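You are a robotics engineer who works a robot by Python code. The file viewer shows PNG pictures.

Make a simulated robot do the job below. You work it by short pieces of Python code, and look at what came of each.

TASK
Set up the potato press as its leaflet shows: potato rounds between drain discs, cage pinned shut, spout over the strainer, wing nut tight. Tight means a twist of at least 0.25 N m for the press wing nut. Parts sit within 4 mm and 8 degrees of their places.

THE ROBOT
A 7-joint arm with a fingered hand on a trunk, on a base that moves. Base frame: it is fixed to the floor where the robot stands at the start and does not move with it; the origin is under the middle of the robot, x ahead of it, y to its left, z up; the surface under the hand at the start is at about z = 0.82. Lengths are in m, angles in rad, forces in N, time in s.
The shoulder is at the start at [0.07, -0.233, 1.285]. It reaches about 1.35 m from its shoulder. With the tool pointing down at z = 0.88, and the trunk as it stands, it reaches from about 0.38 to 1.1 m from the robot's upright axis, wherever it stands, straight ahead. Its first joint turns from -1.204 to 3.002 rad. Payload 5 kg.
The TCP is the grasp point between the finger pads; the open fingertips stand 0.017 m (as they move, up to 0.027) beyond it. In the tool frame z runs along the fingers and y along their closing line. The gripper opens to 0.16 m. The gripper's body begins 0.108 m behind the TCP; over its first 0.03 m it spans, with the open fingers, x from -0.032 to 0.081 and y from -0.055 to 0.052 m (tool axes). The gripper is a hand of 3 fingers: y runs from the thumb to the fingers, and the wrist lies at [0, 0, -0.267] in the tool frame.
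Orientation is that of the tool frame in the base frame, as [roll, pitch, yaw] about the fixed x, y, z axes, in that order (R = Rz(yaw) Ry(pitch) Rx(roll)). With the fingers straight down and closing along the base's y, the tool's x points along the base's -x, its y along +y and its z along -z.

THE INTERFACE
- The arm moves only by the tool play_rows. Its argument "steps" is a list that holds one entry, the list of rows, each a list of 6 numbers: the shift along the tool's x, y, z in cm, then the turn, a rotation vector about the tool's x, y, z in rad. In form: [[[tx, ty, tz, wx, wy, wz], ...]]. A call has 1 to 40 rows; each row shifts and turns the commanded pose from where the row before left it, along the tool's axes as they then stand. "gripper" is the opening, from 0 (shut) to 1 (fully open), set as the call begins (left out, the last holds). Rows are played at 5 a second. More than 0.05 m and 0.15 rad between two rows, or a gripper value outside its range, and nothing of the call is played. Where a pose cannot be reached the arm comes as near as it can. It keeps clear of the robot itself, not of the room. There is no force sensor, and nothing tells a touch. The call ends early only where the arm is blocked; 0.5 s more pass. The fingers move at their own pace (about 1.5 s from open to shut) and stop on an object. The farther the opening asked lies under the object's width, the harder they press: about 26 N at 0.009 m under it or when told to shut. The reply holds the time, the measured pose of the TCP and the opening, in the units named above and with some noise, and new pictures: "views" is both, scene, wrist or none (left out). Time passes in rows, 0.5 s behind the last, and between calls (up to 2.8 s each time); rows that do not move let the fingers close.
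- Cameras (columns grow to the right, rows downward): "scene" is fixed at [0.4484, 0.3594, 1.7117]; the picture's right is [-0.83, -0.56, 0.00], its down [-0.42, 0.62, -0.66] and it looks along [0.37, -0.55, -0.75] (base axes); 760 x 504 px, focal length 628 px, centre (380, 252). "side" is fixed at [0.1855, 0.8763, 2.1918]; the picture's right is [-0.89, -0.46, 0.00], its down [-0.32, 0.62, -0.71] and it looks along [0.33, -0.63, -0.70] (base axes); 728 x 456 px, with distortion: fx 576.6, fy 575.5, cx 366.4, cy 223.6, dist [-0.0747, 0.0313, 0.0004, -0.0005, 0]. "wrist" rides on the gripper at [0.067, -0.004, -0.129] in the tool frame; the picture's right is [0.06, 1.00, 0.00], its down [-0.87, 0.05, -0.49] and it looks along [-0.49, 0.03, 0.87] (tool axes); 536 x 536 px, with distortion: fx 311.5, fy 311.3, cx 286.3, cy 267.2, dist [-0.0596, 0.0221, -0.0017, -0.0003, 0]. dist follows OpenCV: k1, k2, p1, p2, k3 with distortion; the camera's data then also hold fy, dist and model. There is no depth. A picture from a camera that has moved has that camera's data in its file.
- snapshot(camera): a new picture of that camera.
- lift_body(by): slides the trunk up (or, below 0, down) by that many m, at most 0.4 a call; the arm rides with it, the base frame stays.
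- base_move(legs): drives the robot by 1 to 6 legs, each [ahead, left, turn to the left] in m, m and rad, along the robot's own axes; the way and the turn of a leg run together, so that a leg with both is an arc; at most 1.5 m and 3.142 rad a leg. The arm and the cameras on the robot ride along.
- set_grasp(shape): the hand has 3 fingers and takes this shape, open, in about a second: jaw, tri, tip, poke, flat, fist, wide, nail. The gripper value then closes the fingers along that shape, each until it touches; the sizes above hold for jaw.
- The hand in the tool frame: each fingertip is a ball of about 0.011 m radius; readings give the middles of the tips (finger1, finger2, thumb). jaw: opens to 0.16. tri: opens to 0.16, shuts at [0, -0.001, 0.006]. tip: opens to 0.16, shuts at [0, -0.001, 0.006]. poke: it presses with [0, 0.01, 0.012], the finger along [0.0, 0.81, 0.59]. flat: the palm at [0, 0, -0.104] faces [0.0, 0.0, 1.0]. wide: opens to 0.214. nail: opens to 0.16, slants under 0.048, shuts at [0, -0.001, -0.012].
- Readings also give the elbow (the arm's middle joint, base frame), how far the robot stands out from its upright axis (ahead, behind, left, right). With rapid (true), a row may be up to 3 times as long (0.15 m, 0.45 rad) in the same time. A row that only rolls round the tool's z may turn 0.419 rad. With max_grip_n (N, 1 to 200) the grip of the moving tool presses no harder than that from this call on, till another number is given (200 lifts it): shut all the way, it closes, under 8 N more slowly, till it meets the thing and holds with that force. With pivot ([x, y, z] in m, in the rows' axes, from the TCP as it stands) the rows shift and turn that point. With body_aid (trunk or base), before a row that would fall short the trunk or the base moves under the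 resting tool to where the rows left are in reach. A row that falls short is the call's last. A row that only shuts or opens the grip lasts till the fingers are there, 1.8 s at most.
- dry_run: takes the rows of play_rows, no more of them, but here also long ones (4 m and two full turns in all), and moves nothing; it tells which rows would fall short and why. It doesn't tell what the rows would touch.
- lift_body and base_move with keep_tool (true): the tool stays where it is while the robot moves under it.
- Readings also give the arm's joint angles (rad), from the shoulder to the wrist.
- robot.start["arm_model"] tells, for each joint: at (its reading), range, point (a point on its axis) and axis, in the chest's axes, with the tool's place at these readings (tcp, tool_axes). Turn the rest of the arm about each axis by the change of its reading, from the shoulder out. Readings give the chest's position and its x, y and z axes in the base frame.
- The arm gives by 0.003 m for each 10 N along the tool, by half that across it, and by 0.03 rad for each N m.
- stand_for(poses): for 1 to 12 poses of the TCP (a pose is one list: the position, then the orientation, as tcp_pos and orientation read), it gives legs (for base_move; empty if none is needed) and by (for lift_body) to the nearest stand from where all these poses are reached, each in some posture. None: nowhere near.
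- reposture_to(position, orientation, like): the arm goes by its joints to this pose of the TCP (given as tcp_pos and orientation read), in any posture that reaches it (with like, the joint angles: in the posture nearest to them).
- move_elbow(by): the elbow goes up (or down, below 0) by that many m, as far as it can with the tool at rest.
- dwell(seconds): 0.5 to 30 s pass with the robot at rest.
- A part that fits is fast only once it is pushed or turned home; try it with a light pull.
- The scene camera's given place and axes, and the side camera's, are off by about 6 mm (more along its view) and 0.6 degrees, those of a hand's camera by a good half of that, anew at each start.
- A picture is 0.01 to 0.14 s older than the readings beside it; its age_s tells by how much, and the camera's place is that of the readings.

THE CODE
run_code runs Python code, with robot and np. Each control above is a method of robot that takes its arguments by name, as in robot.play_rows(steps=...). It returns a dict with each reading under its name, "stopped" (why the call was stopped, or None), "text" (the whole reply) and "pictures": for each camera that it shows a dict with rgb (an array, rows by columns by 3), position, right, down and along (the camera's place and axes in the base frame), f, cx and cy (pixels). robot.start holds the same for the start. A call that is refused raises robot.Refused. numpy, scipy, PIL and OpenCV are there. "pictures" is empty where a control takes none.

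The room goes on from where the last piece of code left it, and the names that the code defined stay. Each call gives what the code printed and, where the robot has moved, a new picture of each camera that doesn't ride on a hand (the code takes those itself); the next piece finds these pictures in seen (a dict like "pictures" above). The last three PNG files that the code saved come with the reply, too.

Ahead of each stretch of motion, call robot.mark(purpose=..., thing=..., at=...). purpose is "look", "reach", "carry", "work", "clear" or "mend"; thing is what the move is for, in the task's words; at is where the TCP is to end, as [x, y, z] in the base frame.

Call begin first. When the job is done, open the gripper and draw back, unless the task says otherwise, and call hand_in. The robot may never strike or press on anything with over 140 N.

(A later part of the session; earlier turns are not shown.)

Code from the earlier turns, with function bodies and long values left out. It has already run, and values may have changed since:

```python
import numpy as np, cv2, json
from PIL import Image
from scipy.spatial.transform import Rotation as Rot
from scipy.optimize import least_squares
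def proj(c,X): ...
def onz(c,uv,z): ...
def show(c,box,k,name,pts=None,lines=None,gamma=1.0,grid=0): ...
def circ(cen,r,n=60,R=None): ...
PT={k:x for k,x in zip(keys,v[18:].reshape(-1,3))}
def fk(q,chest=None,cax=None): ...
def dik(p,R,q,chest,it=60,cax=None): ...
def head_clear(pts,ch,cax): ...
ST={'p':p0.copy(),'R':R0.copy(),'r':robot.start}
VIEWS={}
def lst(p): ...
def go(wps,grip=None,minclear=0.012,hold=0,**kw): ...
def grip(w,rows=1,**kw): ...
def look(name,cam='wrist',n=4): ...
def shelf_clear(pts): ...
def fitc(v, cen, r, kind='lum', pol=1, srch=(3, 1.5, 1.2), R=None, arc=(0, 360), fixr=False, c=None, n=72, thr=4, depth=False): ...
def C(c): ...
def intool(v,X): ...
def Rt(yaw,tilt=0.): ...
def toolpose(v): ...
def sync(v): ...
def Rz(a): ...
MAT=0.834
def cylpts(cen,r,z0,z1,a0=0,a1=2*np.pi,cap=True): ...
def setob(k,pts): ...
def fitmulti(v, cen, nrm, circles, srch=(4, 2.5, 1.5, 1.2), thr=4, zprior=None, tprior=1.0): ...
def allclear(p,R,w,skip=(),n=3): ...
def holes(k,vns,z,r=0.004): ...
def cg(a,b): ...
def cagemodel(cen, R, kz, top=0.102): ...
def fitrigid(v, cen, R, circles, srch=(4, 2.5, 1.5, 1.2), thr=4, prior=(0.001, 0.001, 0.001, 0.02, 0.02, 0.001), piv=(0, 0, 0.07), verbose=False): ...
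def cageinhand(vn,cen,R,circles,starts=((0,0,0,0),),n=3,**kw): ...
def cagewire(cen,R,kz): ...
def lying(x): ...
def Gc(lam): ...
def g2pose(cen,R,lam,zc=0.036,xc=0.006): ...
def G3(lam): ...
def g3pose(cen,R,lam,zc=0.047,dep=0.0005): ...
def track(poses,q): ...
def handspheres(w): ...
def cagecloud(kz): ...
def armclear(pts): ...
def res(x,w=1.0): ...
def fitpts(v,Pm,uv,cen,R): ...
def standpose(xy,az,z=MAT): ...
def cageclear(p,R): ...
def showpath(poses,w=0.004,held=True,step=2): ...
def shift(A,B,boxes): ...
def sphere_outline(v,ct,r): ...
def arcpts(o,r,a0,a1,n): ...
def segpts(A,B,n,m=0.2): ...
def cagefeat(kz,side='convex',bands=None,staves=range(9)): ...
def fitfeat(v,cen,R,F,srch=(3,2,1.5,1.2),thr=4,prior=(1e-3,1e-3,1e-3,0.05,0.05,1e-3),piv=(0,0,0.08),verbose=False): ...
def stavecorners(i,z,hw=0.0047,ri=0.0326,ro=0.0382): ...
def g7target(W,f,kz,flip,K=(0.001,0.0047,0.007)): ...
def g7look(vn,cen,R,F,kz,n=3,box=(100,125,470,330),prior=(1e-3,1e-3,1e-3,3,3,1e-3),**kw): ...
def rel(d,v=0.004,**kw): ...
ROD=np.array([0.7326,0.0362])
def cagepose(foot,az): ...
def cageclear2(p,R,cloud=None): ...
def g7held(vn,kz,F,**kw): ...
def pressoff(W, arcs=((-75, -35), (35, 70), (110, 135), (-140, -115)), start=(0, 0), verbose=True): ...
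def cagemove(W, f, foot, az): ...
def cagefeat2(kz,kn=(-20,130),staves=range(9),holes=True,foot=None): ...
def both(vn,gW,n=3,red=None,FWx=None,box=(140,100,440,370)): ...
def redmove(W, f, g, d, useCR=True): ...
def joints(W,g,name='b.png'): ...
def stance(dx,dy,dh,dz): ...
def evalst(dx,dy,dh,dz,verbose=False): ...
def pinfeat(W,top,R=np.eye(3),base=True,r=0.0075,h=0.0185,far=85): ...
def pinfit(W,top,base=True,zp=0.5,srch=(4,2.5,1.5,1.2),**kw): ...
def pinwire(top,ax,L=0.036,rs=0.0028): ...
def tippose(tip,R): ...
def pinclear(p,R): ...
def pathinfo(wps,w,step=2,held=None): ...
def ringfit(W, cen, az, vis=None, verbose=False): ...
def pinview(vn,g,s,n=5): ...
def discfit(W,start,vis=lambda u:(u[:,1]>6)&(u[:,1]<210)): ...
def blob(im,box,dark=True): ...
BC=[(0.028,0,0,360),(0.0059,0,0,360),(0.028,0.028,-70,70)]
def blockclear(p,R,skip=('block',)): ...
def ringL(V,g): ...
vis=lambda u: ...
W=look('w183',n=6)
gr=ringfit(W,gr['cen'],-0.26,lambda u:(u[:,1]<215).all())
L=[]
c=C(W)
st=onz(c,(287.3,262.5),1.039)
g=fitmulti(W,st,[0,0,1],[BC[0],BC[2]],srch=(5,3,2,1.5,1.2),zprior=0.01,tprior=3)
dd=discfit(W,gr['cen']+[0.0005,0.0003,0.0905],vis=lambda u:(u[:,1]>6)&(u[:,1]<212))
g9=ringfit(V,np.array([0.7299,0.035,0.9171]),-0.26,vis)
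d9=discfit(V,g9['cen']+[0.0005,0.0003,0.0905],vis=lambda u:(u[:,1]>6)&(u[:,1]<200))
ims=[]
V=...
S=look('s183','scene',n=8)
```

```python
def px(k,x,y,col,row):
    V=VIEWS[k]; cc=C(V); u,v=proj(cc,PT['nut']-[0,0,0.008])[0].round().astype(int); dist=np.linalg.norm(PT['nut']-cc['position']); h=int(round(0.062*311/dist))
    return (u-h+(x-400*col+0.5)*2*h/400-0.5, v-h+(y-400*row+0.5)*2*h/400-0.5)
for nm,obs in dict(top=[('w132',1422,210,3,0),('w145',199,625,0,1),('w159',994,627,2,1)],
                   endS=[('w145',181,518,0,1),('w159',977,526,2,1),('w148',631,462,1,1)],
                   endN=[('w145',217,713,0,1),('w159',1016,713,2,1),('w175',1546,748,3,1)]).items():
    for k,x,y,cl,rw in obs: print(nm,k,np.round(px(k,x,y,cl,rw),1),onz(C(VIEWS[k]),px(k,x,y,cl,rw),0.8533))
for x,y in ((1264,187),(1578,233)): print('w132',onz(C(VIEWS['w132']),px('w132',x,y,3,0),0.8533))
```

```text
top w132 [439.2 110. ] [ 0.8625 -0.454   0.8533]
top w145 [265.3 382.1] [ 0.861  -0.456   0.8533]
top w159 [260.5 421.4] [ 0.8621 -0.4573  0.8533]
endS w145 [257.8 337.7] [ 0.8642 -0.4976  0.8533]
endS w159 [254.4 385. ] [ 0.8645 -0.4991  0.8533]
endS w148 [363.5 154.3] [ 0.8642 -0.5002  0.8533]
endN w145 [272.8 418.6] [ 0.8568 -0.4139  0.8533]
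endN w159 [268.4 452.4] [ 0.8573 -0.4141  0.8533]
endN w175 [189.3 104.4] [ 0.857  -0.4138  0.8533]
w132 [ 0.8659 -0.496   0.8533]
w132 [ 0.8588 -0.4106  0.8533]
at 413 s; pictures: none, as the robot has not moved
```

```python
PT['nut']=np.array([0.8610,-0.4565,0.8533]); NYAW=1.656
r=ST['r']; q0=np.array(r['joint angles']); ch=np.array(r['chest position']); cax=np.array(r['chest axes'])
off=np.array(r['tcp_pos'])-fk(q0,ch,cax)[0]; print(off)
def simseq(seq,q,p,yaw,ch=ch,pr=True):
    for p2,y2 in seq:
        n=int(max(np.linalg.norm(np.array(p2)-p)/0.03,abs(y2-yaw)/0.15))+1; sh=9; hd=9; em=0
        for t in np.linspace(0,1,n+1)[1:]:
            q,e=dik(p+(np.array(p2)-p)*t-off,Rt(yaw+(y2-yaw)*t),q,ch,cax=cax); pts=fk(q,ch,cax)[2]+off
            sh=min(sh,shelf_clear(pts)); hd=min(hd,head_clear(pts,ch,cax)); em=max(em,e)
        p=np.array(p2); yaw=y2
        if pr: print(p.round(3),round(yaw,2),q.round(2),'sh',round(sh,3),round(shelf_clear(pts),3),'hd',round(hd,3),'e',round(em,4),pts[3].round(2),pts[4].round(3))
    return q
RT=lambda z:np.r_[ROD[:2],z]
seq=[(RT(1.055),0.7),([0.71,-0.06,1.055],0.9),([0.861,-0.4565,0.88],NYAW),([0.861,-0.4565,0.836],NYAW),([0.861,-0.4565,0.87],NYAW),([0.70,-0.08,1.055],3.9),(RT(1.055),4.1)]+[(RT(1.052),y) for y in (3.3,2.5,1.7,0.9,0.1,-0.7,-1.6)]+[(RT(1.05),y) for y in (0,1.54,0,-1.6)]
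simseq(seq,q0,ST['p'],0.65)
```

```text
[ 0.0023 -0.008  -0.0016]
[0.733 0.036 1.055] 0.7 [ 2.72 -0.08 -1.93  1.43 -1.35  1.19  0.54] sh 0.025 0.025 hd 0.053 e 0.0 [ 0.42 -0.29  1.36] [0.65  0.065 1.356]
[ 0.71  -0.06   1.055] 0.9 [ 2.76  0.09 -1.96  1.61 -1.3   1.17  0.35] sh 0.026 0.032 hd 0.067 e 0.0 [ 0.39 -0.38  1.37] [ 0.628 -0.033  1.359]
[ 0.861 -0.456  0.88 ] 1.66 [ 2.63  0.36 -2.56  1.65 -1.04  0.92 -0.8 ] sh 0.034 0.128 hd 0.108 e 0.0 [ 0.42 -0.56  1.3 ] [ 0.805 -0.407  1.204]
[ 0.861 -0.456  0.836] 1.66 [ 2.59  0.39 -2.54  1.7  -1.01  0.85 -0.75] sh 0.14 0.152 hd 0.173 e 0.0 [ 0.43 -0.57  1.29] [ 0.806 -0.413  1.165]
[ 0.861 -0.456  0.87 ] 1.66 [ 2.62  0.36 -2.55  1.66 -1.03  0.9  -0.79] sh 0.134 0.134 hd 0.172 e 0.0 [ 0.42 -0.56  1.3 ] [ 0.805 -0.409  1.195]
[ 0.7   -0.08   1.055] 3.9 [ 2.97  0.06 -2.26  1.72 -0.67  1.29 -2.3 ] sh 0.048 0.048 hd 0.095 e 0.0 [ 0.29 -0.35  1.4 ] [ 0.61  -0.083  1.348]
[0.733 0.036 1.055] 4.1 [ 2.9  -0.1  -2.2   1.54 -0.59  1.34 -2.37] sh 0.039 0.039 hd 0.038 e 0.0 [ 0.33 -0.27  1.39] [0.642 0.021 1.343]
[0.733 0.036 1.052] 3.3 [ 2.83 -0.09 -2.09  1.5  -0.93  1.29 -1.79] sh 0.038 0.038 hd 0.038 e 0.0 [ 0.37 -0.28  1.38] [0.642 0.042 1.345]
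[0.733 0.036 1.052] 2.5 [ 2.75 -0.08 -1.97  1.46 -1.23  1.23 -1.19] sh 0.031 0.031 hd 0.043 e 0.0 [ 0.4  -0.29  1.36] [0.647 0.059 1.351]
[0.733 0.036 1.052] 1.7 [ 2.67 -0.07 -1.85  1.41 -1.46  1.13 -0.51] sh 0.021 0.021 hd 0.052 e 0.0 [ 0.44 -0.3   1.34] [0.653 0.068 1.359]
[0.733 0.036 1.052] 0.9 [ 2.66 -0.07 -1.85  1.41 -1.47  1.13  0.29] sh 0.021 0.021 hd 0.059 e 0.0 [ 0.44 -0.3   1.34] [0.654 0.068 1.359]
[0.733 0.036 1.052] 0.1 [ 2.66 -0.07 -1.85  1.41 -1.47  1.13  1.09] sh 0.021 0.021 hd 0.059 e 0.0 [ 0.44 -0.3   1.34] [0.654 0.068 1.359]
[0.733 0.036 1.052] -0.7 [ 2.66 -0.07 -1.85  1.41 -1.47  1.13  1.89] sh 0.021 0.021 hd 0.059 e 0.0 [ 0.44 -0.3   1.34] [0.654 0.068 1.359]
[0.733 0.036 1.052] -1.6 [ 2.66 -0.07 -1.85  1.41 -1.47  1.13  2.79] sh 0.021 0.021 hd 0.059 e 0.0 [ 0.44 -0.3   1.34] [0.654 0.068 1.359]
[0.733 0.036 1.05 ] 0 [ 2.82 -0.09 -2.07  1.5  -0.96  1.28  1.49] sh 0.022 0.039 hd 0.044 e 0.0 [ 0.37 -0.28  1.38] [0.643 0.044 1.344]
[0.733 0.036 1.05 ] 1.54 [ 2.94 -0.12 -2.29  1.57 -0.33  1.34  0.38] sh 0.04 0.042 hd 0.034 e 0.0 [ 0.32 -0.26  1.39] [0.646 0.005 1.338]
[0.733 0.036 1.05 ] 0 [ 2.82 -0.09 -2.07  1.5  -0.97  1.28  1.48] sh 0.039 0.039 hd 0.035 e 0.0 [ 0.37 -0.28  1.38] [0.643 0.044 1.344]
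[0.733 0.036 1.05 ] -1.6 [ 2.66 -0.07 -1.84  1.41 -1.47  1.12  2.79] sh 0.022 0.022 hd 0.045 e 0.0 [ 0.45 -0.3   1.34] [0.654 0.068 1.357]
at 413 s; pictures: none, as the robot has not moved
```

```python
setob('block',np.vstack([cylpts(ROD[:2],0.028,1.0115,1.040)]))
Rn=Rt(NYAW); p0=ST['p'].copy(); R0=ST['R'].copy()
hov=np.r_[PT['nut'][:2],0.872]-Rn[:,1]*0.003
ex=np.r_[R0[:2,0],0]/np.linalg.norm(R0[:2,0])
wps=[(p0+[0,0,0.023],R0,0.012,0.004),(p0+ex*0.045+[0,-0.02,0.023],R0,0.03,0.03),([0.80,-0.30,0.955],Rt(1.35),0.048,0.08),(hov+[-0.008,0.015,0.03],Rn,0.04,0.025),(hov,Rn,0.016,0)]
pathinfo(wps,0.061,step=1)
```

```text
0 [0.734 0.034 1.044] [ 2.62  0.07 -1.77  1.57 -1.25  0.99  0.8 ] 0.0 sh 0.034 hd 0.091 [(4.6, 'block')] 
1 [0.734 0.034 1.057] [ 2.63  0.06 -1.78  1.54 -1.26  1.01  0.77] 0.0 sh 0.026 hd 0.089 [(12.4, 'block')] 
2 [0.723 0.02  1.058] [ 2.64  0.09 -1.77  1.58 -1.26  1.01  0.78] 0.0 sh 0.031 hd 0.096 [(14.1, 'block')] 
3 [ 0.708 -0.003  1.057] [ 2.64  0.15 -1.75  1.64 -1.27  1.    0.8 ] 0.0 sh 0.041 hd 0.109 [(14.6, 'block')] 
4 [ 0.706 -0.035  1.05 ] [ 2.65  0.19 -1.78  1.68 -1.26  1.    0.72] 0.0 sh 0.045 hd 0.12 [(17.8, 'block')] 
5 [ 0.72  -0.075  1.036] [ 2.65  0.23 -1.84  1.71 -1.26  1.01  0.57] 0.0 sh 0.041 hd 0.128 [(13.7, 'pin1')] 
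6 [ 0.735 -0.118  1.02 ] [ 2.65  0.26 -1.92  1.72 -1.25  1.01  0.4 ] 0.0 sh 0.044 hd 0.135 [(42.8, 'pin1')] 
7 [ 0.751 -0.161  1.005] [ 2.66  0.28 -2.    1.73 -1.24  1.    0.23] 0.0 sh 0.054 hd 0.141 [(84.3, 'rcage')] 
8 [ 0.766 -0.204  0.989] [ 2.67  0.3  -2.08  1.73 -1.23  1.    0.05] 0.0 sh 0.066 hd 0.145 [(129.7, 'pin1')] 
9 [ 0.781 -0.248  0.974] [ 2.67  0.31 -2.16  1.73 -1.22  0.99 -0.13] 0.0 sh 0.076 hd 0.148 [(141.0, 'leaflet')] 
10 [ 0.797 -0.289  0.959] [ 2.67  0.32 -2.25  1.72 -1.21  0.98 -0.3 ] 0.0 sh 0.085 hd 0.15 [(144.1, 'nut')] 
11 [ 0.81  -0.325  0.945] [ 2.66  0.33 -2.31  1.7  -1.2   0.96 -0.43] 0.0 sh 0.093 hd 0.154 [(111.2, 'nut')] 
12 [ 0.824 -0.361  0.932] [ 2.66  0.35 -2.37  1.69 -1.18  0.95 -0.56] 0.0 sh 0.101 hd 0.157 [(81.4, 'nut')] 
13 [ 0.837 -0.394  0.92 ] [ 2.64  0.36 -2.42  1.67 -1.16  0.94 -0.68] 0.0 sh 0.108 hd 0.16 [(59.8, 'nut')] 
14 [ 0.848 -0.42   0.91 ] [ 2.63  0.36 -2.47  1.64 -1.14  0.93 -0.77] 0.0 sh 0.113 hd 0.162 [(51.6, 'nut')] 
15 [ 0.855 -0.437  0.901] [ 2.62  0.37 -2.5   1.63 -1.13  0.92 -0.84] 0.0 sh 0.119 hd 0.164 [(44.9, 'nut')] 
16 [ 0.859 -0.447  0.889] [ 2.61  0.37 -2.51  1.63 -1.12  0.91 -0.84] 0.0 sh 0.125 hd 0.166 [(35.3, 'nut')] 
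17 [ 0.863 -0.454  0.877] [ 2.6   0.38 -2.51  1.63 -1.11  0.89 -0.84] 0.0 sh 0.132 hd 0.168 [(25.8, 'nut')] 
18 [ 0.864 -0.456  0.872] [ 2.59  0.39 -2.51  1.63 -1.1   0.88 -0.84] 0.0 sh 0.135 hd 0.169 [(22.3, 'nut')] 
(np.float64(0.027), np.float64(0.024), array([ 2.59,  0.38, -2.5 ,  1.64, -1.1 ,  0.89, -0.83]), np.float64(0.0))
every row is in reach
fingertips at the last pose, as now bent (base frame): [[0.828, -0.474, 0.873], [0.826, -0.444, 0.873], [0.907, -0.452, 0.875]]
at 413 s; pictures: scene, side
```

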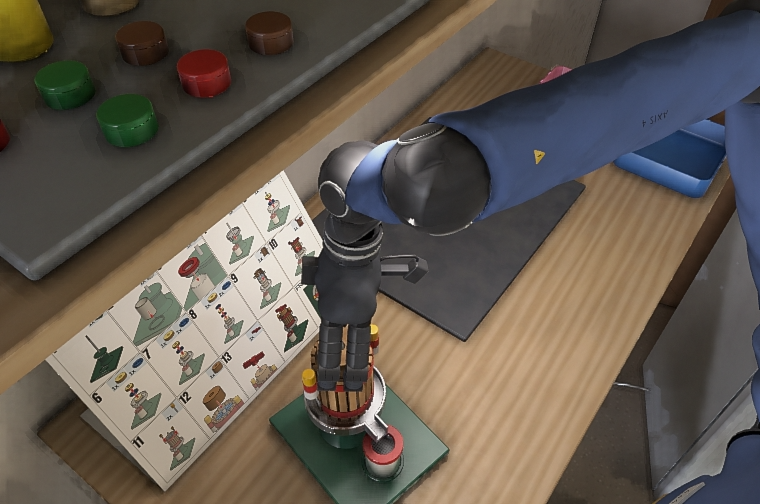

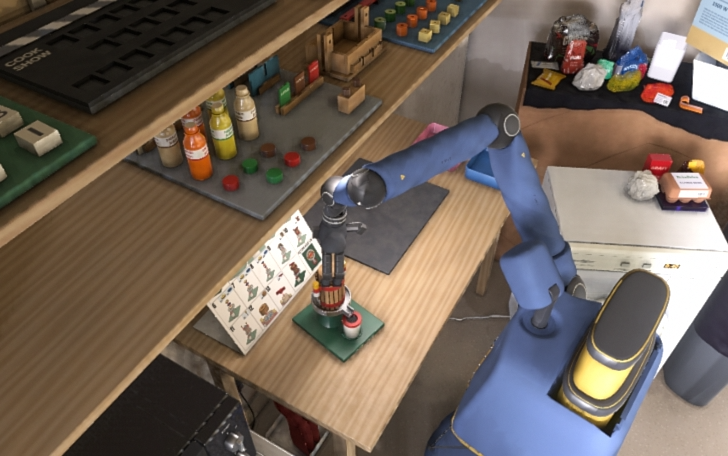

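```python
robot.mark(purpose='reach',thing='press wing nut',at=lst(hov))
go(wps,hold=1)
W=look('w184',n=6); c=C(W)
def nutwire(top,R,Rh=0.0145,h=0.020,L=0.046,t=0.006,wt=0.0,wb=0.015):
    o=[circ(np.zeros(3),Rh),circ(np.zeros(3),Rh)-[0,0,h]]
    for s in (1,-1):
        for z in (wt,wb): o.append(np.array([[s*0.013,t,-z],[s*L,t,-z],[s*L,-t,-z],[s*0.013,-t,-z]]))
    return [x@R.T+top for x in o]
a=show(W,(235,110,335,340),5,None,gamma=0.7,lines=[proj(c,x) for x in nutwire(PT['nut'],Rz(NYAW))],grid=20); b=show(W,(235,110,335,340),5,None,gamma=0.7,grid=20)
Image.fromarray(np.hstack([a,b])).save('a.png')
S=look('s184','scene',n=8); cs=C(S)
a=show(S,(295,315,395,435),7,None,gamma=0.8,grid=10); b=show(VIEWS['s175'],(295,315,395,435),7,None,gamma=0.8,grid=10)
Image.fromarray(np.hstack([a,b])).save('b.png')
```

```text
19 rows; clear (np.float64(0.027), np.float64(0.024), array([ 2.59,  0.38, -2.5 ,  1.64, -1.1 ,  0.89, -0.83]), np.float64(0.0))
t 417.0 tcp [ 0.8656 -0.4549  0.8721] err mm [1.6 1.3 0.1] rot [-3. -1.  2.] w 0.0616 stop None
   q [2.55, 0.414, -2.409, 1.62, -1.222, 0.84, -0.873] elb [0.434, -0.5862, 1.2741] chest z 0.8546 shelf 0.142 tips [[0.0149, 0.0408, -0.0005], [-0.0152, 0.0409, -0.0011], [-0.0003, -0.0429, -0.0016]]
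at 417 s; pictures: scene, side, a.png, b.png
```

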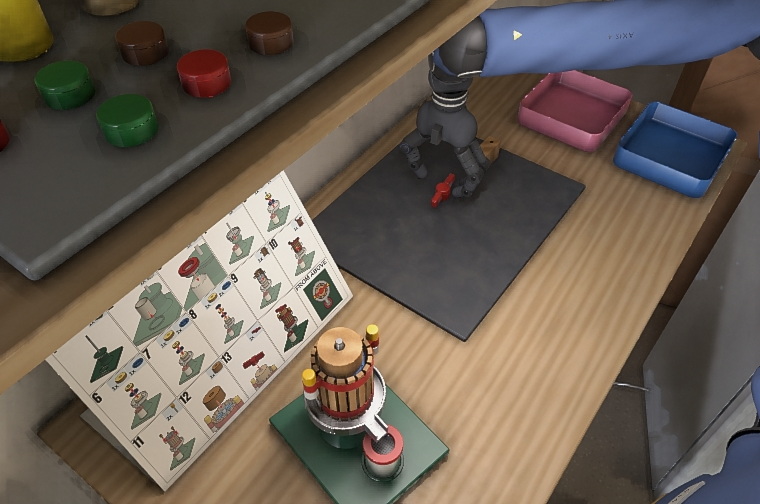

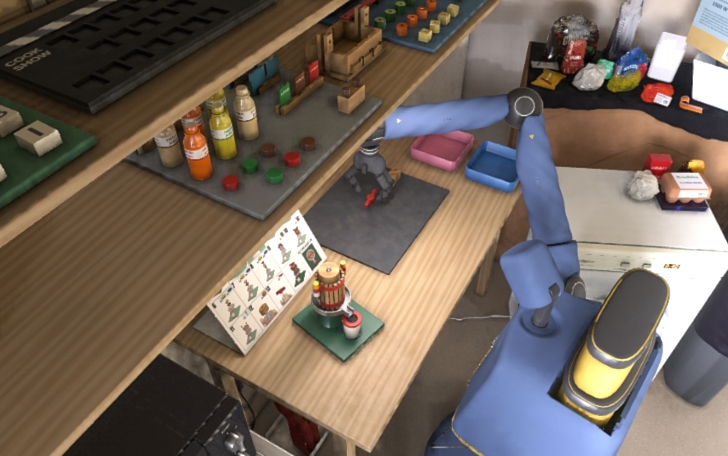

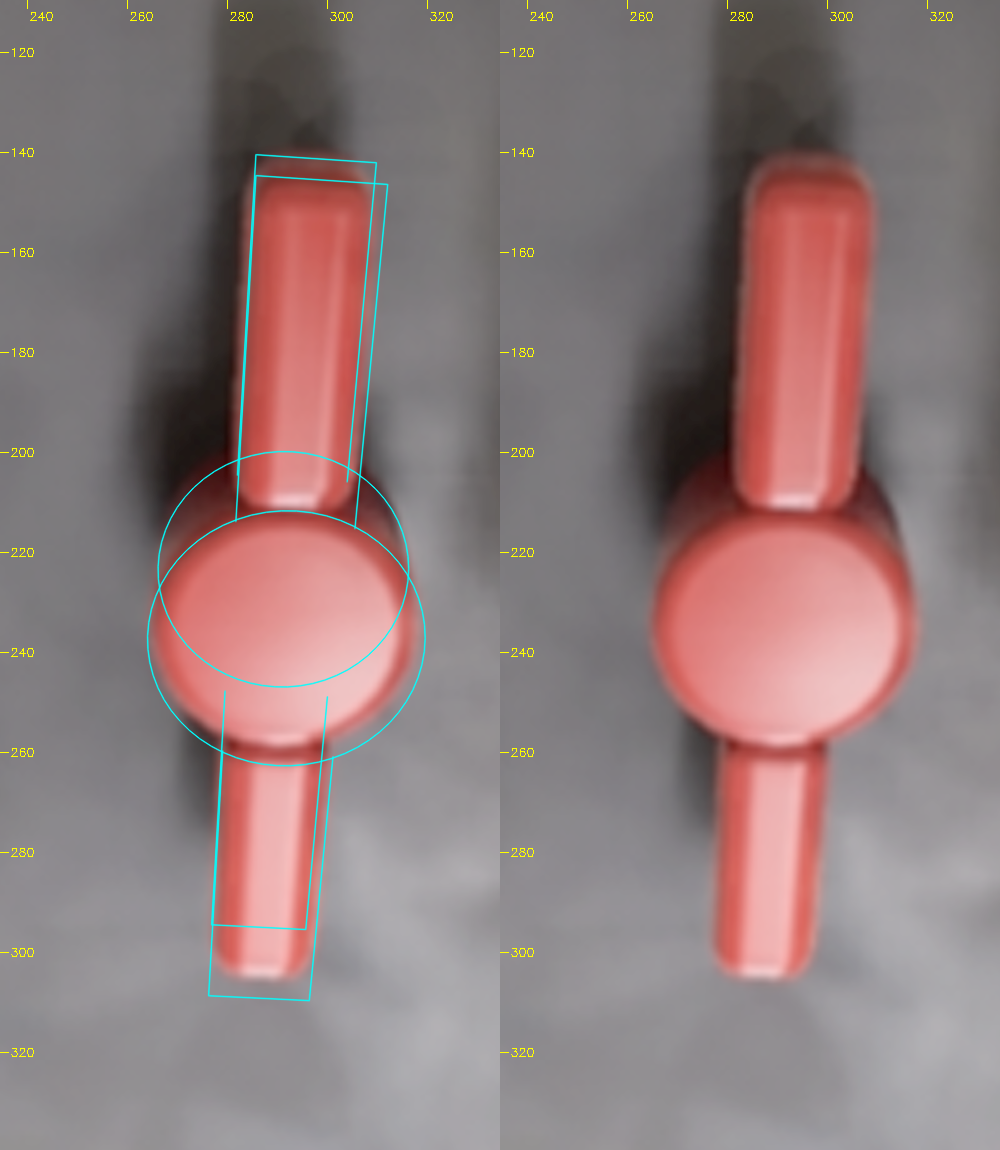

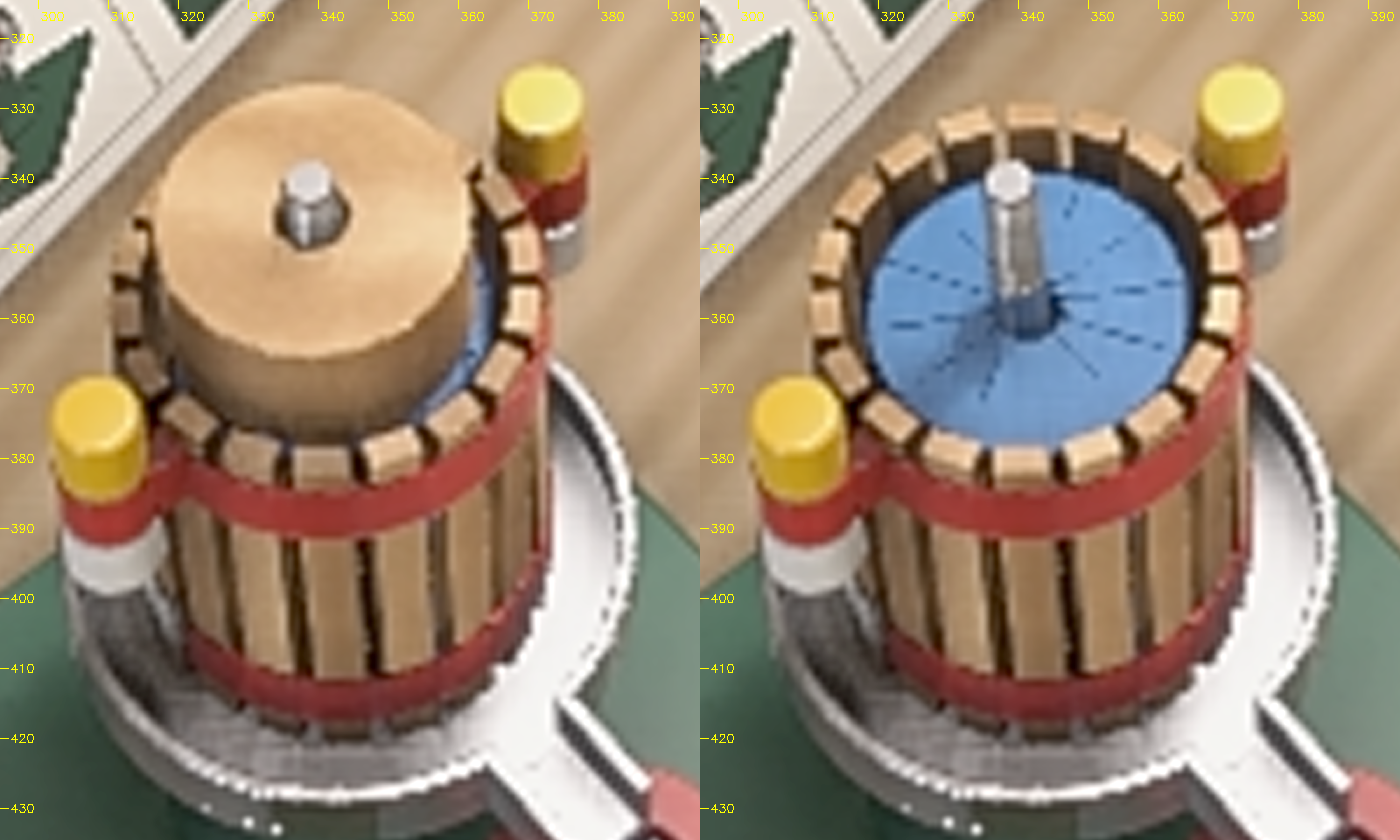

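```python
a=show(W,(258,190,326,275),10,None,gamma=0.5,grid=10); 
V=VIEWS['w145']; b=show(V,(240,345,291,409),13,None,gamma=0.5,grid=10)
b=cv2.copyMakeBorder(b,0,a.shape[0]-b.shape[0],0,0,cv2.BORDER_CONSTANT)
Image.fromarray(np.hstack([a,b])).save('a.png')
```

```text
at 417 s; pictures: a.png
```

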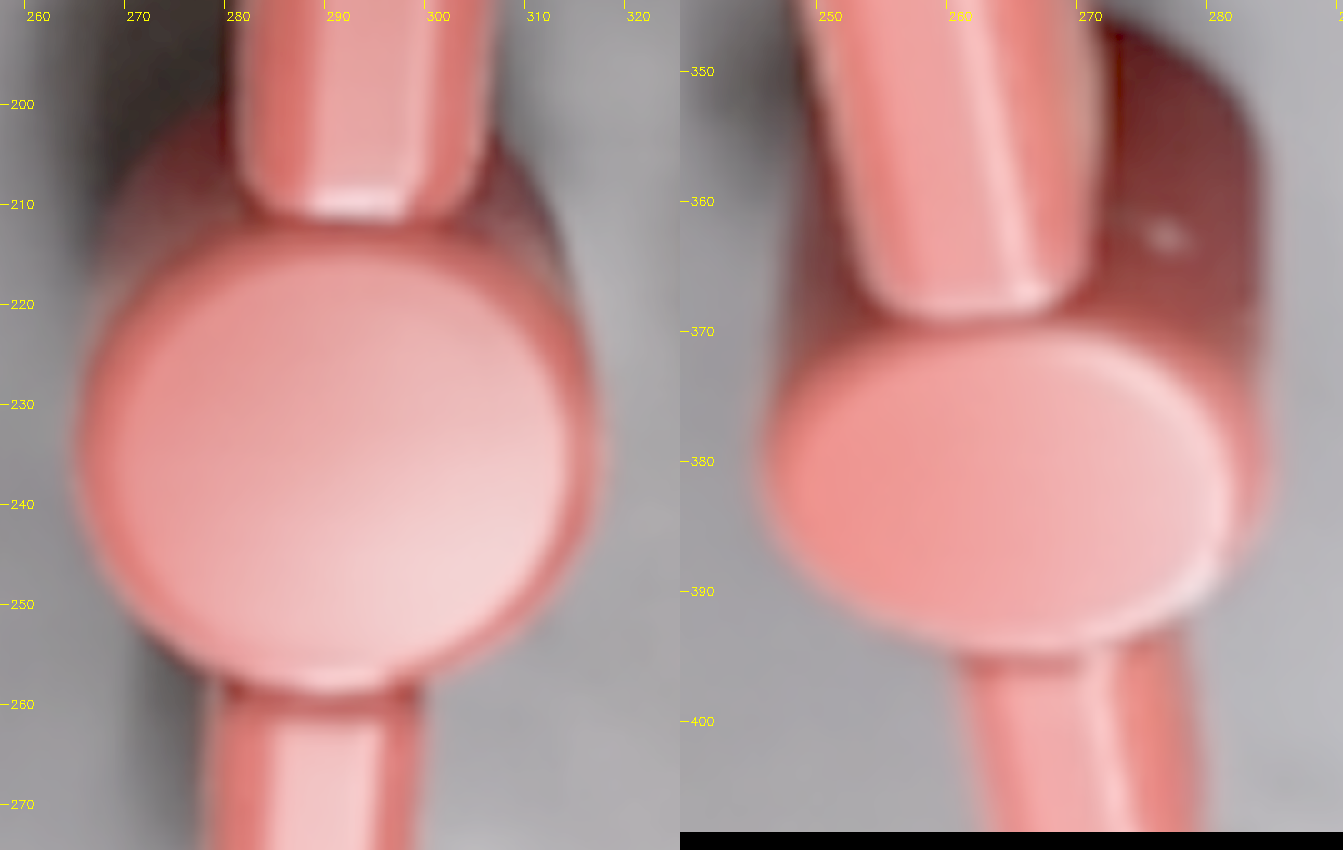

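```python
from scipy.spatial import ConvexHull
def redcont(V,box,k=6,thr=None):
    x0,y0,x1,y1=[int(v) for v in box]; x0=max(x0,0); y0=max(y0,0); f=V['f32'][y0:y1,x0:x1]
    m=(f[...,0]-0.5*(f[...,1]+f[...,2])); m=m/(f.sum(-1)/3+40)
    m=cv2.resize(m.astype(np.float32),None,fx=k,fy=k,interpolation=cv2.INTER_CUBIC)
    cs,_=cv2.findContours((m>(thr or 0.22)).astype(np.uint8),cv2.RETR_EXTERNAL,cv2.CHAIN_APPROX_NONE)
    P=np.vstack([q[:,0] for q in cs if len(q)>40*k/3])[::k]; ok=(P[:,0]>1)&(P[:,1]>1)&(P[:,0]<m.shape[1]-2)&(P[:,1]<m.shape[0]-2)
    return (P[ok]+0.5)/k-0.5+[x0,y0]
_sph=np.array([[np.cos(a)*np.cos(b),np.sin(a)*np.cos(b),np.sin(b)] for b in np.radians([-90,-60,-30,0,30,60,90]) for a in np.radians(np.arange(0,360,30))])
def nutparts(s):
    Rh,h,rc,L,t,wt,wb,rw=s; a=np.radians(np.arange(0,360,6)); H=[]
    for b in np.radians([0,30,60,90]):
        rr=Rh-rc+rc*np.cos(b); H+=[np.c_[rr*np.cos(a),rr*np.sin(a),0*a-rc+rc*np.sin(b)]]
    H+=[np.c_[Rh*np.cos(a),Rh*np.sin(a),0*a-h+0.0005]]
    out=[np.vstack(H)]
    for sg in (1,-1):
        out.append(np.vstack([np.array([sg*x,y,z])+rw*_sph for x in (0.012+rw,L-rw) for y in (-t+rw,t-rw) for z in (-wt-rw,-wb+rw)]))
    return out
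def nutsd(c,top,R,s,E):
    D=[]
    for P_ in nutparts(s):
        eq=ConvexHull(proj(c,P_@R.T+top)).equations; D.append((E@eq[:,:2].T+eq[:,2]).max(1))
    return np.min(D,0)
def nutL(c,top,R,s):
    o=[]
    for P_ in nutparts(s):
        u=proj(c,P_@R.T+top); v=ConvexHull(u).vertices; o.append(u[np.r_[v,v[0]]])
    return o
ks=['w184','w132','w145','w159']; EE={}
for k in ks:
    V=VIEWS[k]; u=np.vstack(nutL(C(V),PT['nut'],Rz(NYAW),[0.014,0.02,0.002,0.045,0.006,0,0.015,0.003])); EE[k]=redcont(V,(u[:,0].min()-8,u[:,1].min()-8,u[:,0].max()+8,u[:,1].max()+8))
def res(x):
    s=x[:8]*1e-3; r=[]
    for i,k in enumerate(ks):
        o=x[9+3*i:12+3*i]*1e-3; r+=[nutsd(C(VIEWS[k]),np.r_[PT['nut'][:2],MAT+s[1]]+o,Rz(NYAW+x[8]*0.01),s,EE[k]),o*1e3*[0.3,0.3,3]]
    return np.concatenate(r+[(x[[2,7]]-[2,3])*0.5])
sol=least_squares(res,np.r_[14,20,2,45,6,0,15,3,0,np.zeros(12)],loss='soft_l1',f_scale=0.4,diff_step=None,x_scale=1); x=sol.x; print(x.round(2),np.median(np.abs(sol.fun)))
NS=x[:8]*1e-3; ntop=np.r_[PT['nut'][:2],MAT+NS[1]]+x[9:12]*1e-3; naz=NYAW+x[8]*0.01; print(ntop,naz,intool(W,ntop))
a=show(W,(235,110,335,340),4,None,gamma=0.7,lines=nutL(c,ntop,Rz(naz),NS),grid=20)
V=VIEWS['w145']; b=show(V,(225,310,305,425),8,None,gamma=0.7,lines=nutL(C(V),np.r_[PT['nut'][:2],MAT+NS[1]]+x[15:18]*1e-3,Rz(naz),NS),grid=20)
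Image.fromarray(np.hstack([a,b])).save('a.png')
```

```text
[13.49 22.66 -0.42 44.52  6.38 -2.43 18.1   4.78  1.18  0.77 -2.94  0.06  2.14 -0.22  1.93  0.01 -3.3  -0.46  1.   -2.54 -1.51] 0.2531207477327655
[ 0.8618 -0.4594  0.8567] 1.6678104264072509 [0.0046 0.0041 0.0154]
at 417 s; pictures: a.png
```

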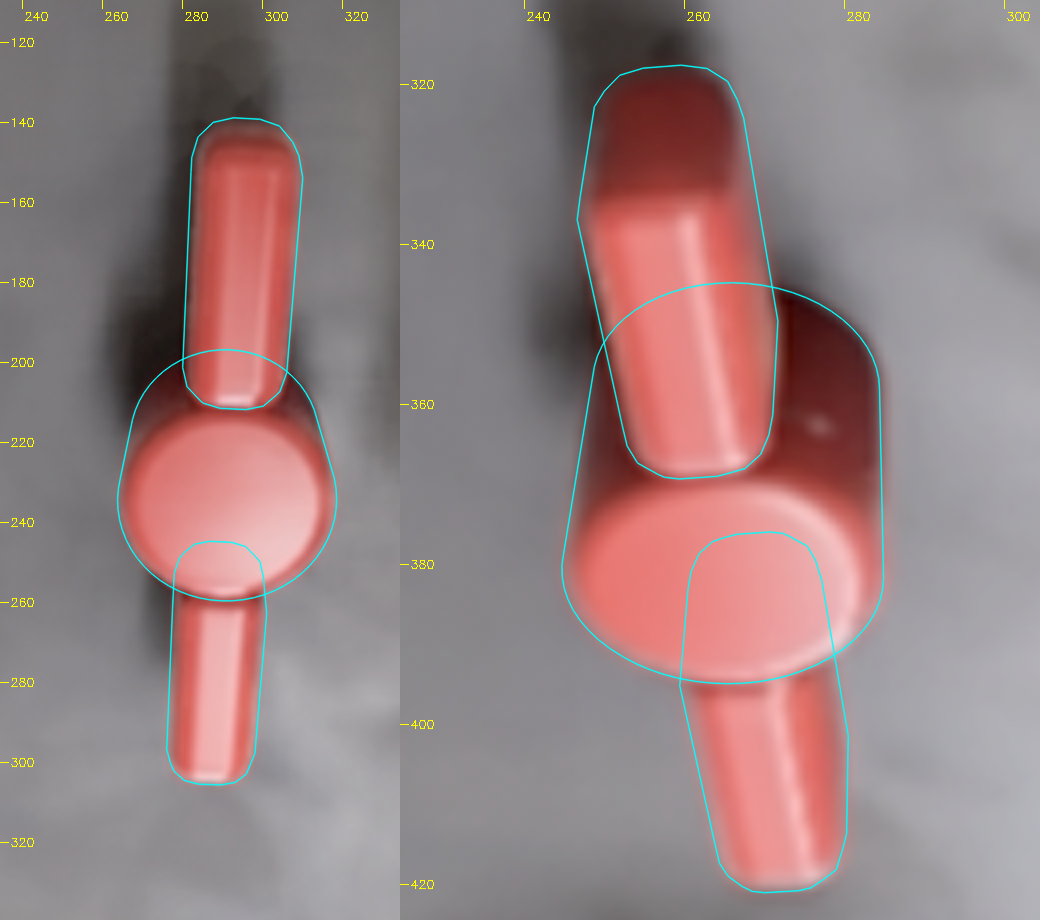

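```python
def res(x):
    s=x[:8]*1e-3; r=[]
    for i,k in enumerate(ks):
        o=x[10+3*i:13+3*i]*1e-3; r+=[nutsd(C(VIEWS[k]),np.r_[PT['nut'][:2],MAT+s[1]]+o,Rz(NYAW+x[8]*0.01),s,EE[k])-x[9],o*1e3*[0.3,0.3,3]]
    return np.concatenate(r+[(x[[2,5,7,9]]-[2,0,3,0.7])*[10,10,5,20]])
sol=least_squares(res,np.r_[14,20,2,45,6,0,15,3,0,0.7,np.zeros(12)],loss='soft_l1',f_scale=0.4); x=sol.x; print(x.round(2),np.median(np.abs(sol.fun)))
NS=x[:8]*1e-3; NB=x[9]; ntop=np.r_[PT['nut'][:2],MAT+NS[1]]+x[10:13]*1e-3; naz=NYAW+x[8]*0.01; print(ntop,naz,intool(W,ntop))
print('top centre by eye',onz(c,(291.2,236.2),ntop[2]),proj(c,ntop))
a=show(W,(235,110,335,340),4,None,gamma=0.7,lines=nutL(c,ntop,Rz(naz),NS)+[proj(c,circ(ntop,NS[0]-0.002))],grid=20)
V=VIEWS['w145']; t5=np.r_[PT['nut'][:2],MAT+NS[1]]+x[16:19]*1e-3; b=show(V,(225,310,305,425),8,None,gamma=0.7,lines=nutL(C(V),t5,Rz(naz),NS)+[proj(C(V),circ(t5,NS[0]-0.002))],grid=20)
Image.fromarray(np.hstack([a,b])).save('a.png')
```

```text
[13.91 23.98  2.01 44.82  6.47 -0.29 19.71  4.66  1.14 -0.14  0.72 -2.59  0.08  2.1   0.29  1.6   0.06 -2.76 -0.48  1.02 -2.22 -1.32] 0.289323012604046
[ 0.8617 -0.4591  0.8581] 1.6674414298909344 [0.0043 0.0042 0.014 ]
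top centre by eye [ 0.8619 -0.4596  0.8581] [[291.3315 237.2105]]
at 417 s; pictures: a.png
```

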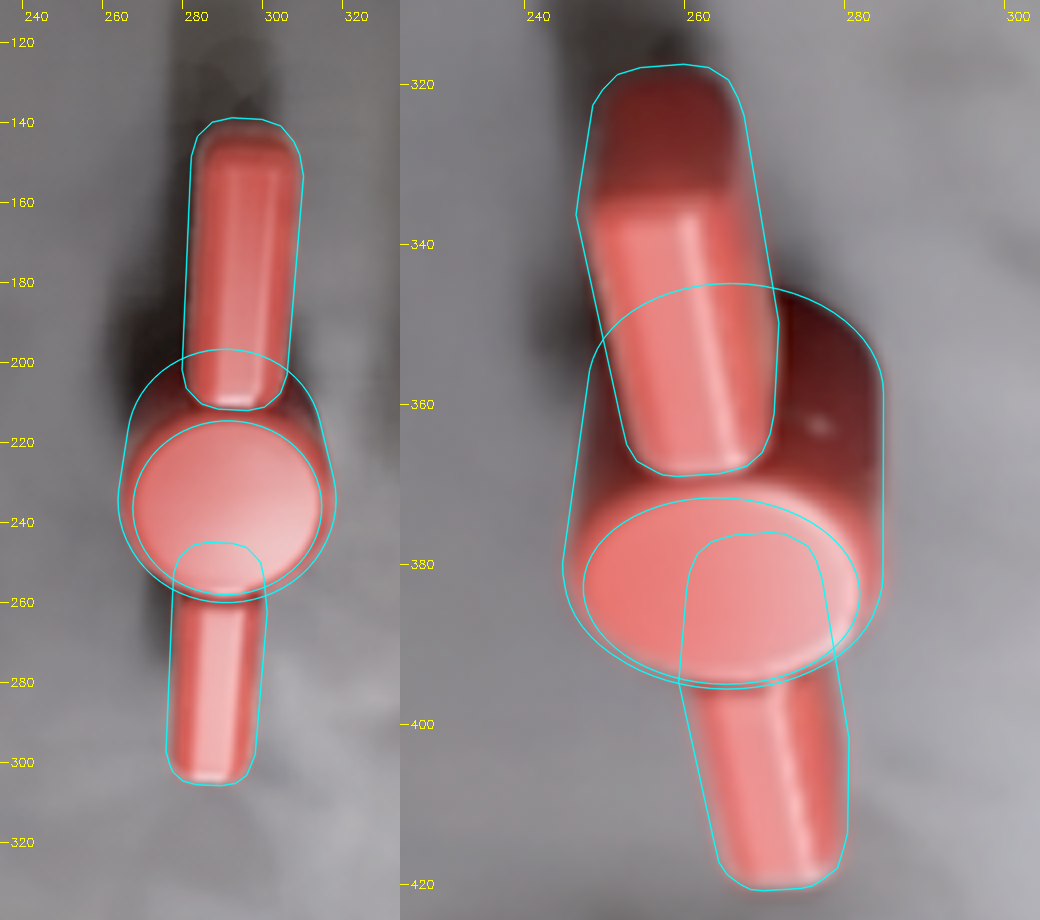

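```python
sync(W); NYAW=1.6675; Rn=Rt(NYAW)
ncen=np.array([0.8617,-0.4587])
tgt=np.r_[ncen,0.836]-Rn@np.array([0.0007,0.003,0])+[-0.0008,-0.0005,0]; print(tgt)
robot.mark(purpose='reach',thing='press wing nut',at=lst(tgt))
go([(np.r_[tgt[:2],0.860],Rn,0.010,0.003),(tgt,Rn,0.008,0)],grip=0.042)
W=look('w185',n=4); c=C(W)
def nutfit(V,top,R,prior=(0.01,0.01,0.3,3,0.05,0.01),keep=None,show_=None):
    c=C(V); u=np.vstack(nutL(c,top,R,NS)); E=redcont(V,(u[:,0].min()-14,u[:,1].min()-14,u[:,0].max()+14,u[:,1].max()+14))
    if keep is not None: E=E[keep(E)]
    piv=np.array([0,0,-0.011]); un=lambda x:(lambda R2:(top+R@piv+x[:3]*1e-3-R2@piv,R2))(R@Rot.from_rotvec(x[3:]*0.01).as_matrix())
    x=np.zeros(6)
    for fs,loss in ((1.5,'soft_l1'),(0.4,'cauchy')):
        s=least_squares(lambda x:np.r_[nutsd(c,*un(x),NS,E)-NB,x*prior],x,loss=loss,f_scale=fs); x=s.x
    t,R2=un(x); e=s.fun[:-6]
    return dict(top=t,R=R2,bot=t-R2[:,2]*NS[1],az=np.arctan2(R2[1,0],R2[0,0]),rms=round(float(np.median(np.abs(e))),2),n=int((np.abs(e)<0.8).sum()),tot=len(e),L=nutL(c,t,R2,NS),E=E)
nf=nutfit(W,ntop,Rz(naz),prior=(0.01,0.01,0.3,30,30,0.01)); print(nf['top'],nf['az'],intool(W,nf['top']),intool(W,nf['bot']),nf['rms'],nf['n'],nf['tot'])
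show(W,(200,140,380,380),4,'a.png',gamma=0.7,lines=nf['L'],grid=20)
```

```text
[ 0.8638 -0.4582  0.836 ]
5 rows; clear (np.float64(0.147), np.float64(0.147), array([ 2.52,  0.45, -2.4 ,  1.66, -1.18,  0.79, -0.84]), np.float64(0.0))
t 418.5 tcp [ 0.8628 -0.459   0.8358] err mm [-1.  -0.8 -0.2] rot [-3.  2.  5.] w 0.0415 stop None
   q [2.491, 0.464, -2.351, 1.658, -1.243, 0.761, -0.867] elb [0.4435, -0.6124, 1.2498] chest z 0.8543 shelf 0.168 tips [[0.0153, 0.0309, -0.012], [-0.0145, 0.0309, -0.0113], [0.0, -0.0338, -0.013]]
[ 0.8609 -0.4591  0.8575] 1.6677380536812665 [ 0.0001  0.002  -0.0212] [0.     0.0019 0.0028] 0.37 354 446
at 418 s; pictures: scene, side, a.png
```

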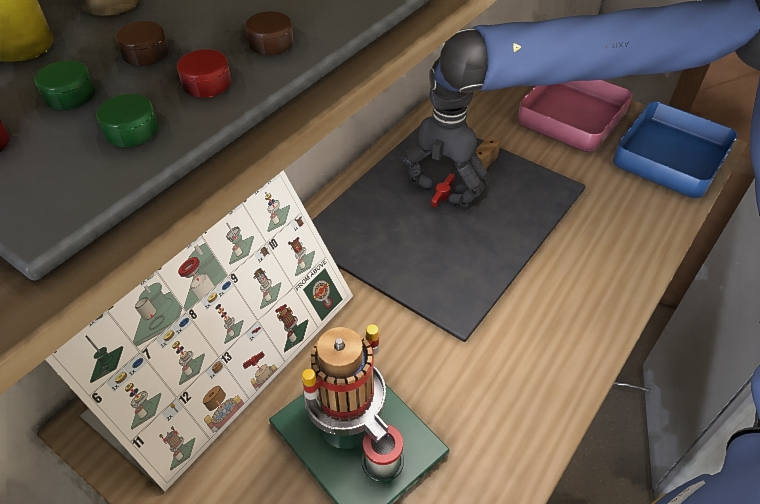

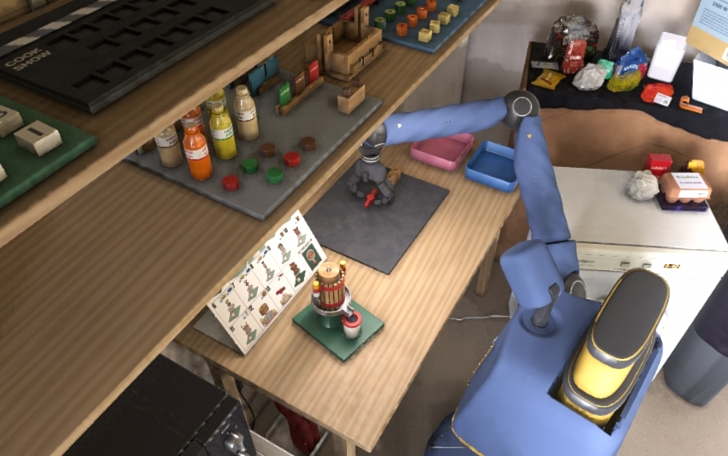

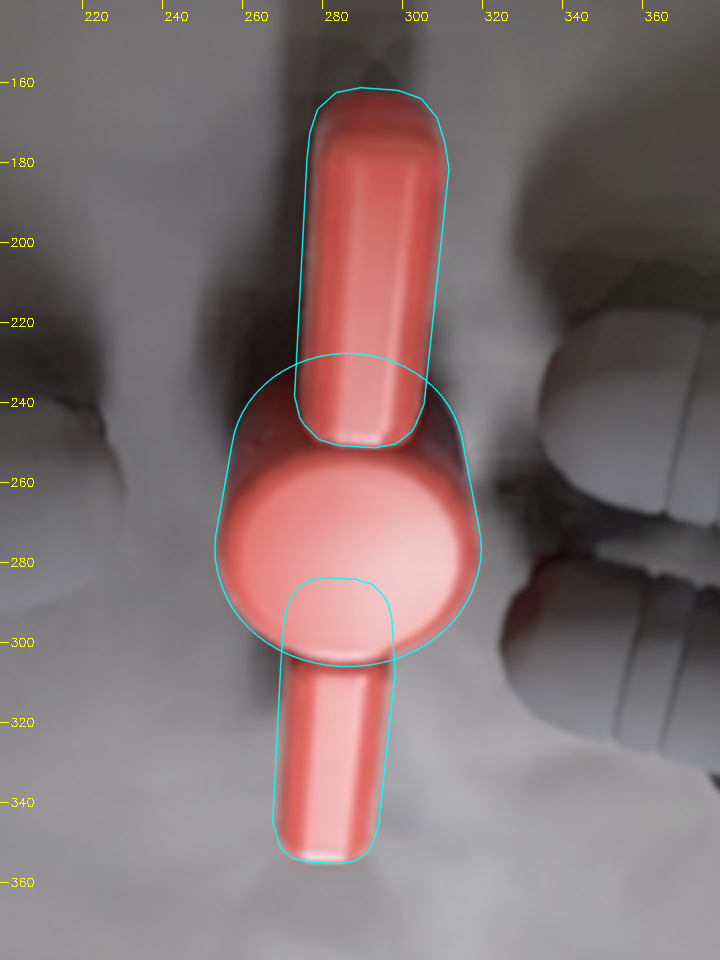

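```python
r=grip(0.0,rows=3,max_grip_n=10)
W=look('w186',n=4); c=C(W)
nf=nutfit(W,nf['top'],nf['R'],prior=(0.01,0.01,0.05,1,0.2,0.01)); print(nf['top'],nf['az'],nf['R'][:,2],intool(W,nf['top']),intool(W,nf['bot']),nf['rms'],nf['n'],nf['tot'])
a=show(W,(215,140,365,380),4,None,gamma=0.7,lines=nf['L'],grid=20)
p,Rw=toolpose(W); NT=intool(W,nf['top']); NR=Rw.T@nf['R']
if 0.012<r['width']<0.034:
    robot.mark(purpose='carry',thing='press wing nut',at=lst(np.r_[ROD[:2],1.056]))
    go([(ST['p']+[0,0,0.03],ST['R'],0.009,0)])
    W0=W; W=look('w187',n=6); c=C(W); p,Rw=toolpose(W)
    nf=nutfit(W,p+Rw@NT,Rw@NR,prior=(0.01,0.01,0.05,1,0.2,0.01)); print(nf['top'],nf['az'],nf['R'][:,2],intool(W,nf['top']),intool(W,nf['bot']),nf['rms'],nf['n'],nf['tot'])
    b=show(W,(215,140,365,380),4,None,gamma=0.7,lines=nf['L'],grid=20); a=np.hstack([a,b])
Image.fromarray(a).save('a.png')
```

```text
t 420.5 tcp [ 0.8629 -0.459   0.8356] err mm [-0.9 -0.8 -0.4] rot [-3.  2.  5.] w 0.017 stop None
   q [2.491, 0.464, -2.353, 1.658, -1.243, 0.761, -0.867] elb [0.4435, -0.6124, 1.2498] chest z 0.8542 shelf 0.168 tips [[0.0158, 0.0171, -0.012], [-0.015, 0.0194, -0.0114], [0.0, -0.0233, -0.0137]]
[ 0.8617 -0.4592  0.8586] 1.6488774737697474 [-0.0371  0.055   0.9978] [ 0.0003  0.0014 -0.0227] [0.0016 0.0005 0.0013] 0.4 274 441
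4 rows; clear (np.float64(0.15), np.float64(0.15), array([ 2.52,  0.45, -2.36,  1.62, -1.27,  0.81, -0.9 ]), np.float64(0.0))
t 421.7 tcp [ 0.8646 -0.4595  0.8668] err mm [ 0.8 -1.3  0.8] rot [-3.  0.  5.] w 0.0164 stop None
   q [2.517, 0.447, -2.354, 1.621, -1.278, 0.801, -0.908] elb [0.4417, -0.6029, 1.2619] chest z 0.8542 shelf 0.149 tips [[0.0158, 0.0171, -0.012], [-0.015, 0.0194, -0.0114], [-0.0007, -0.023, -0.0127]]
[ 0.862  -0.4567  0.8878] 1.651934158439825 [-0.0153  0.0117  0.9998] [ 0.0002  0.0012 -0.0211] [0.0004 0.0008 0.0029] 0.41 317 445
at 422 s; pictures: scene, side, a.png
```

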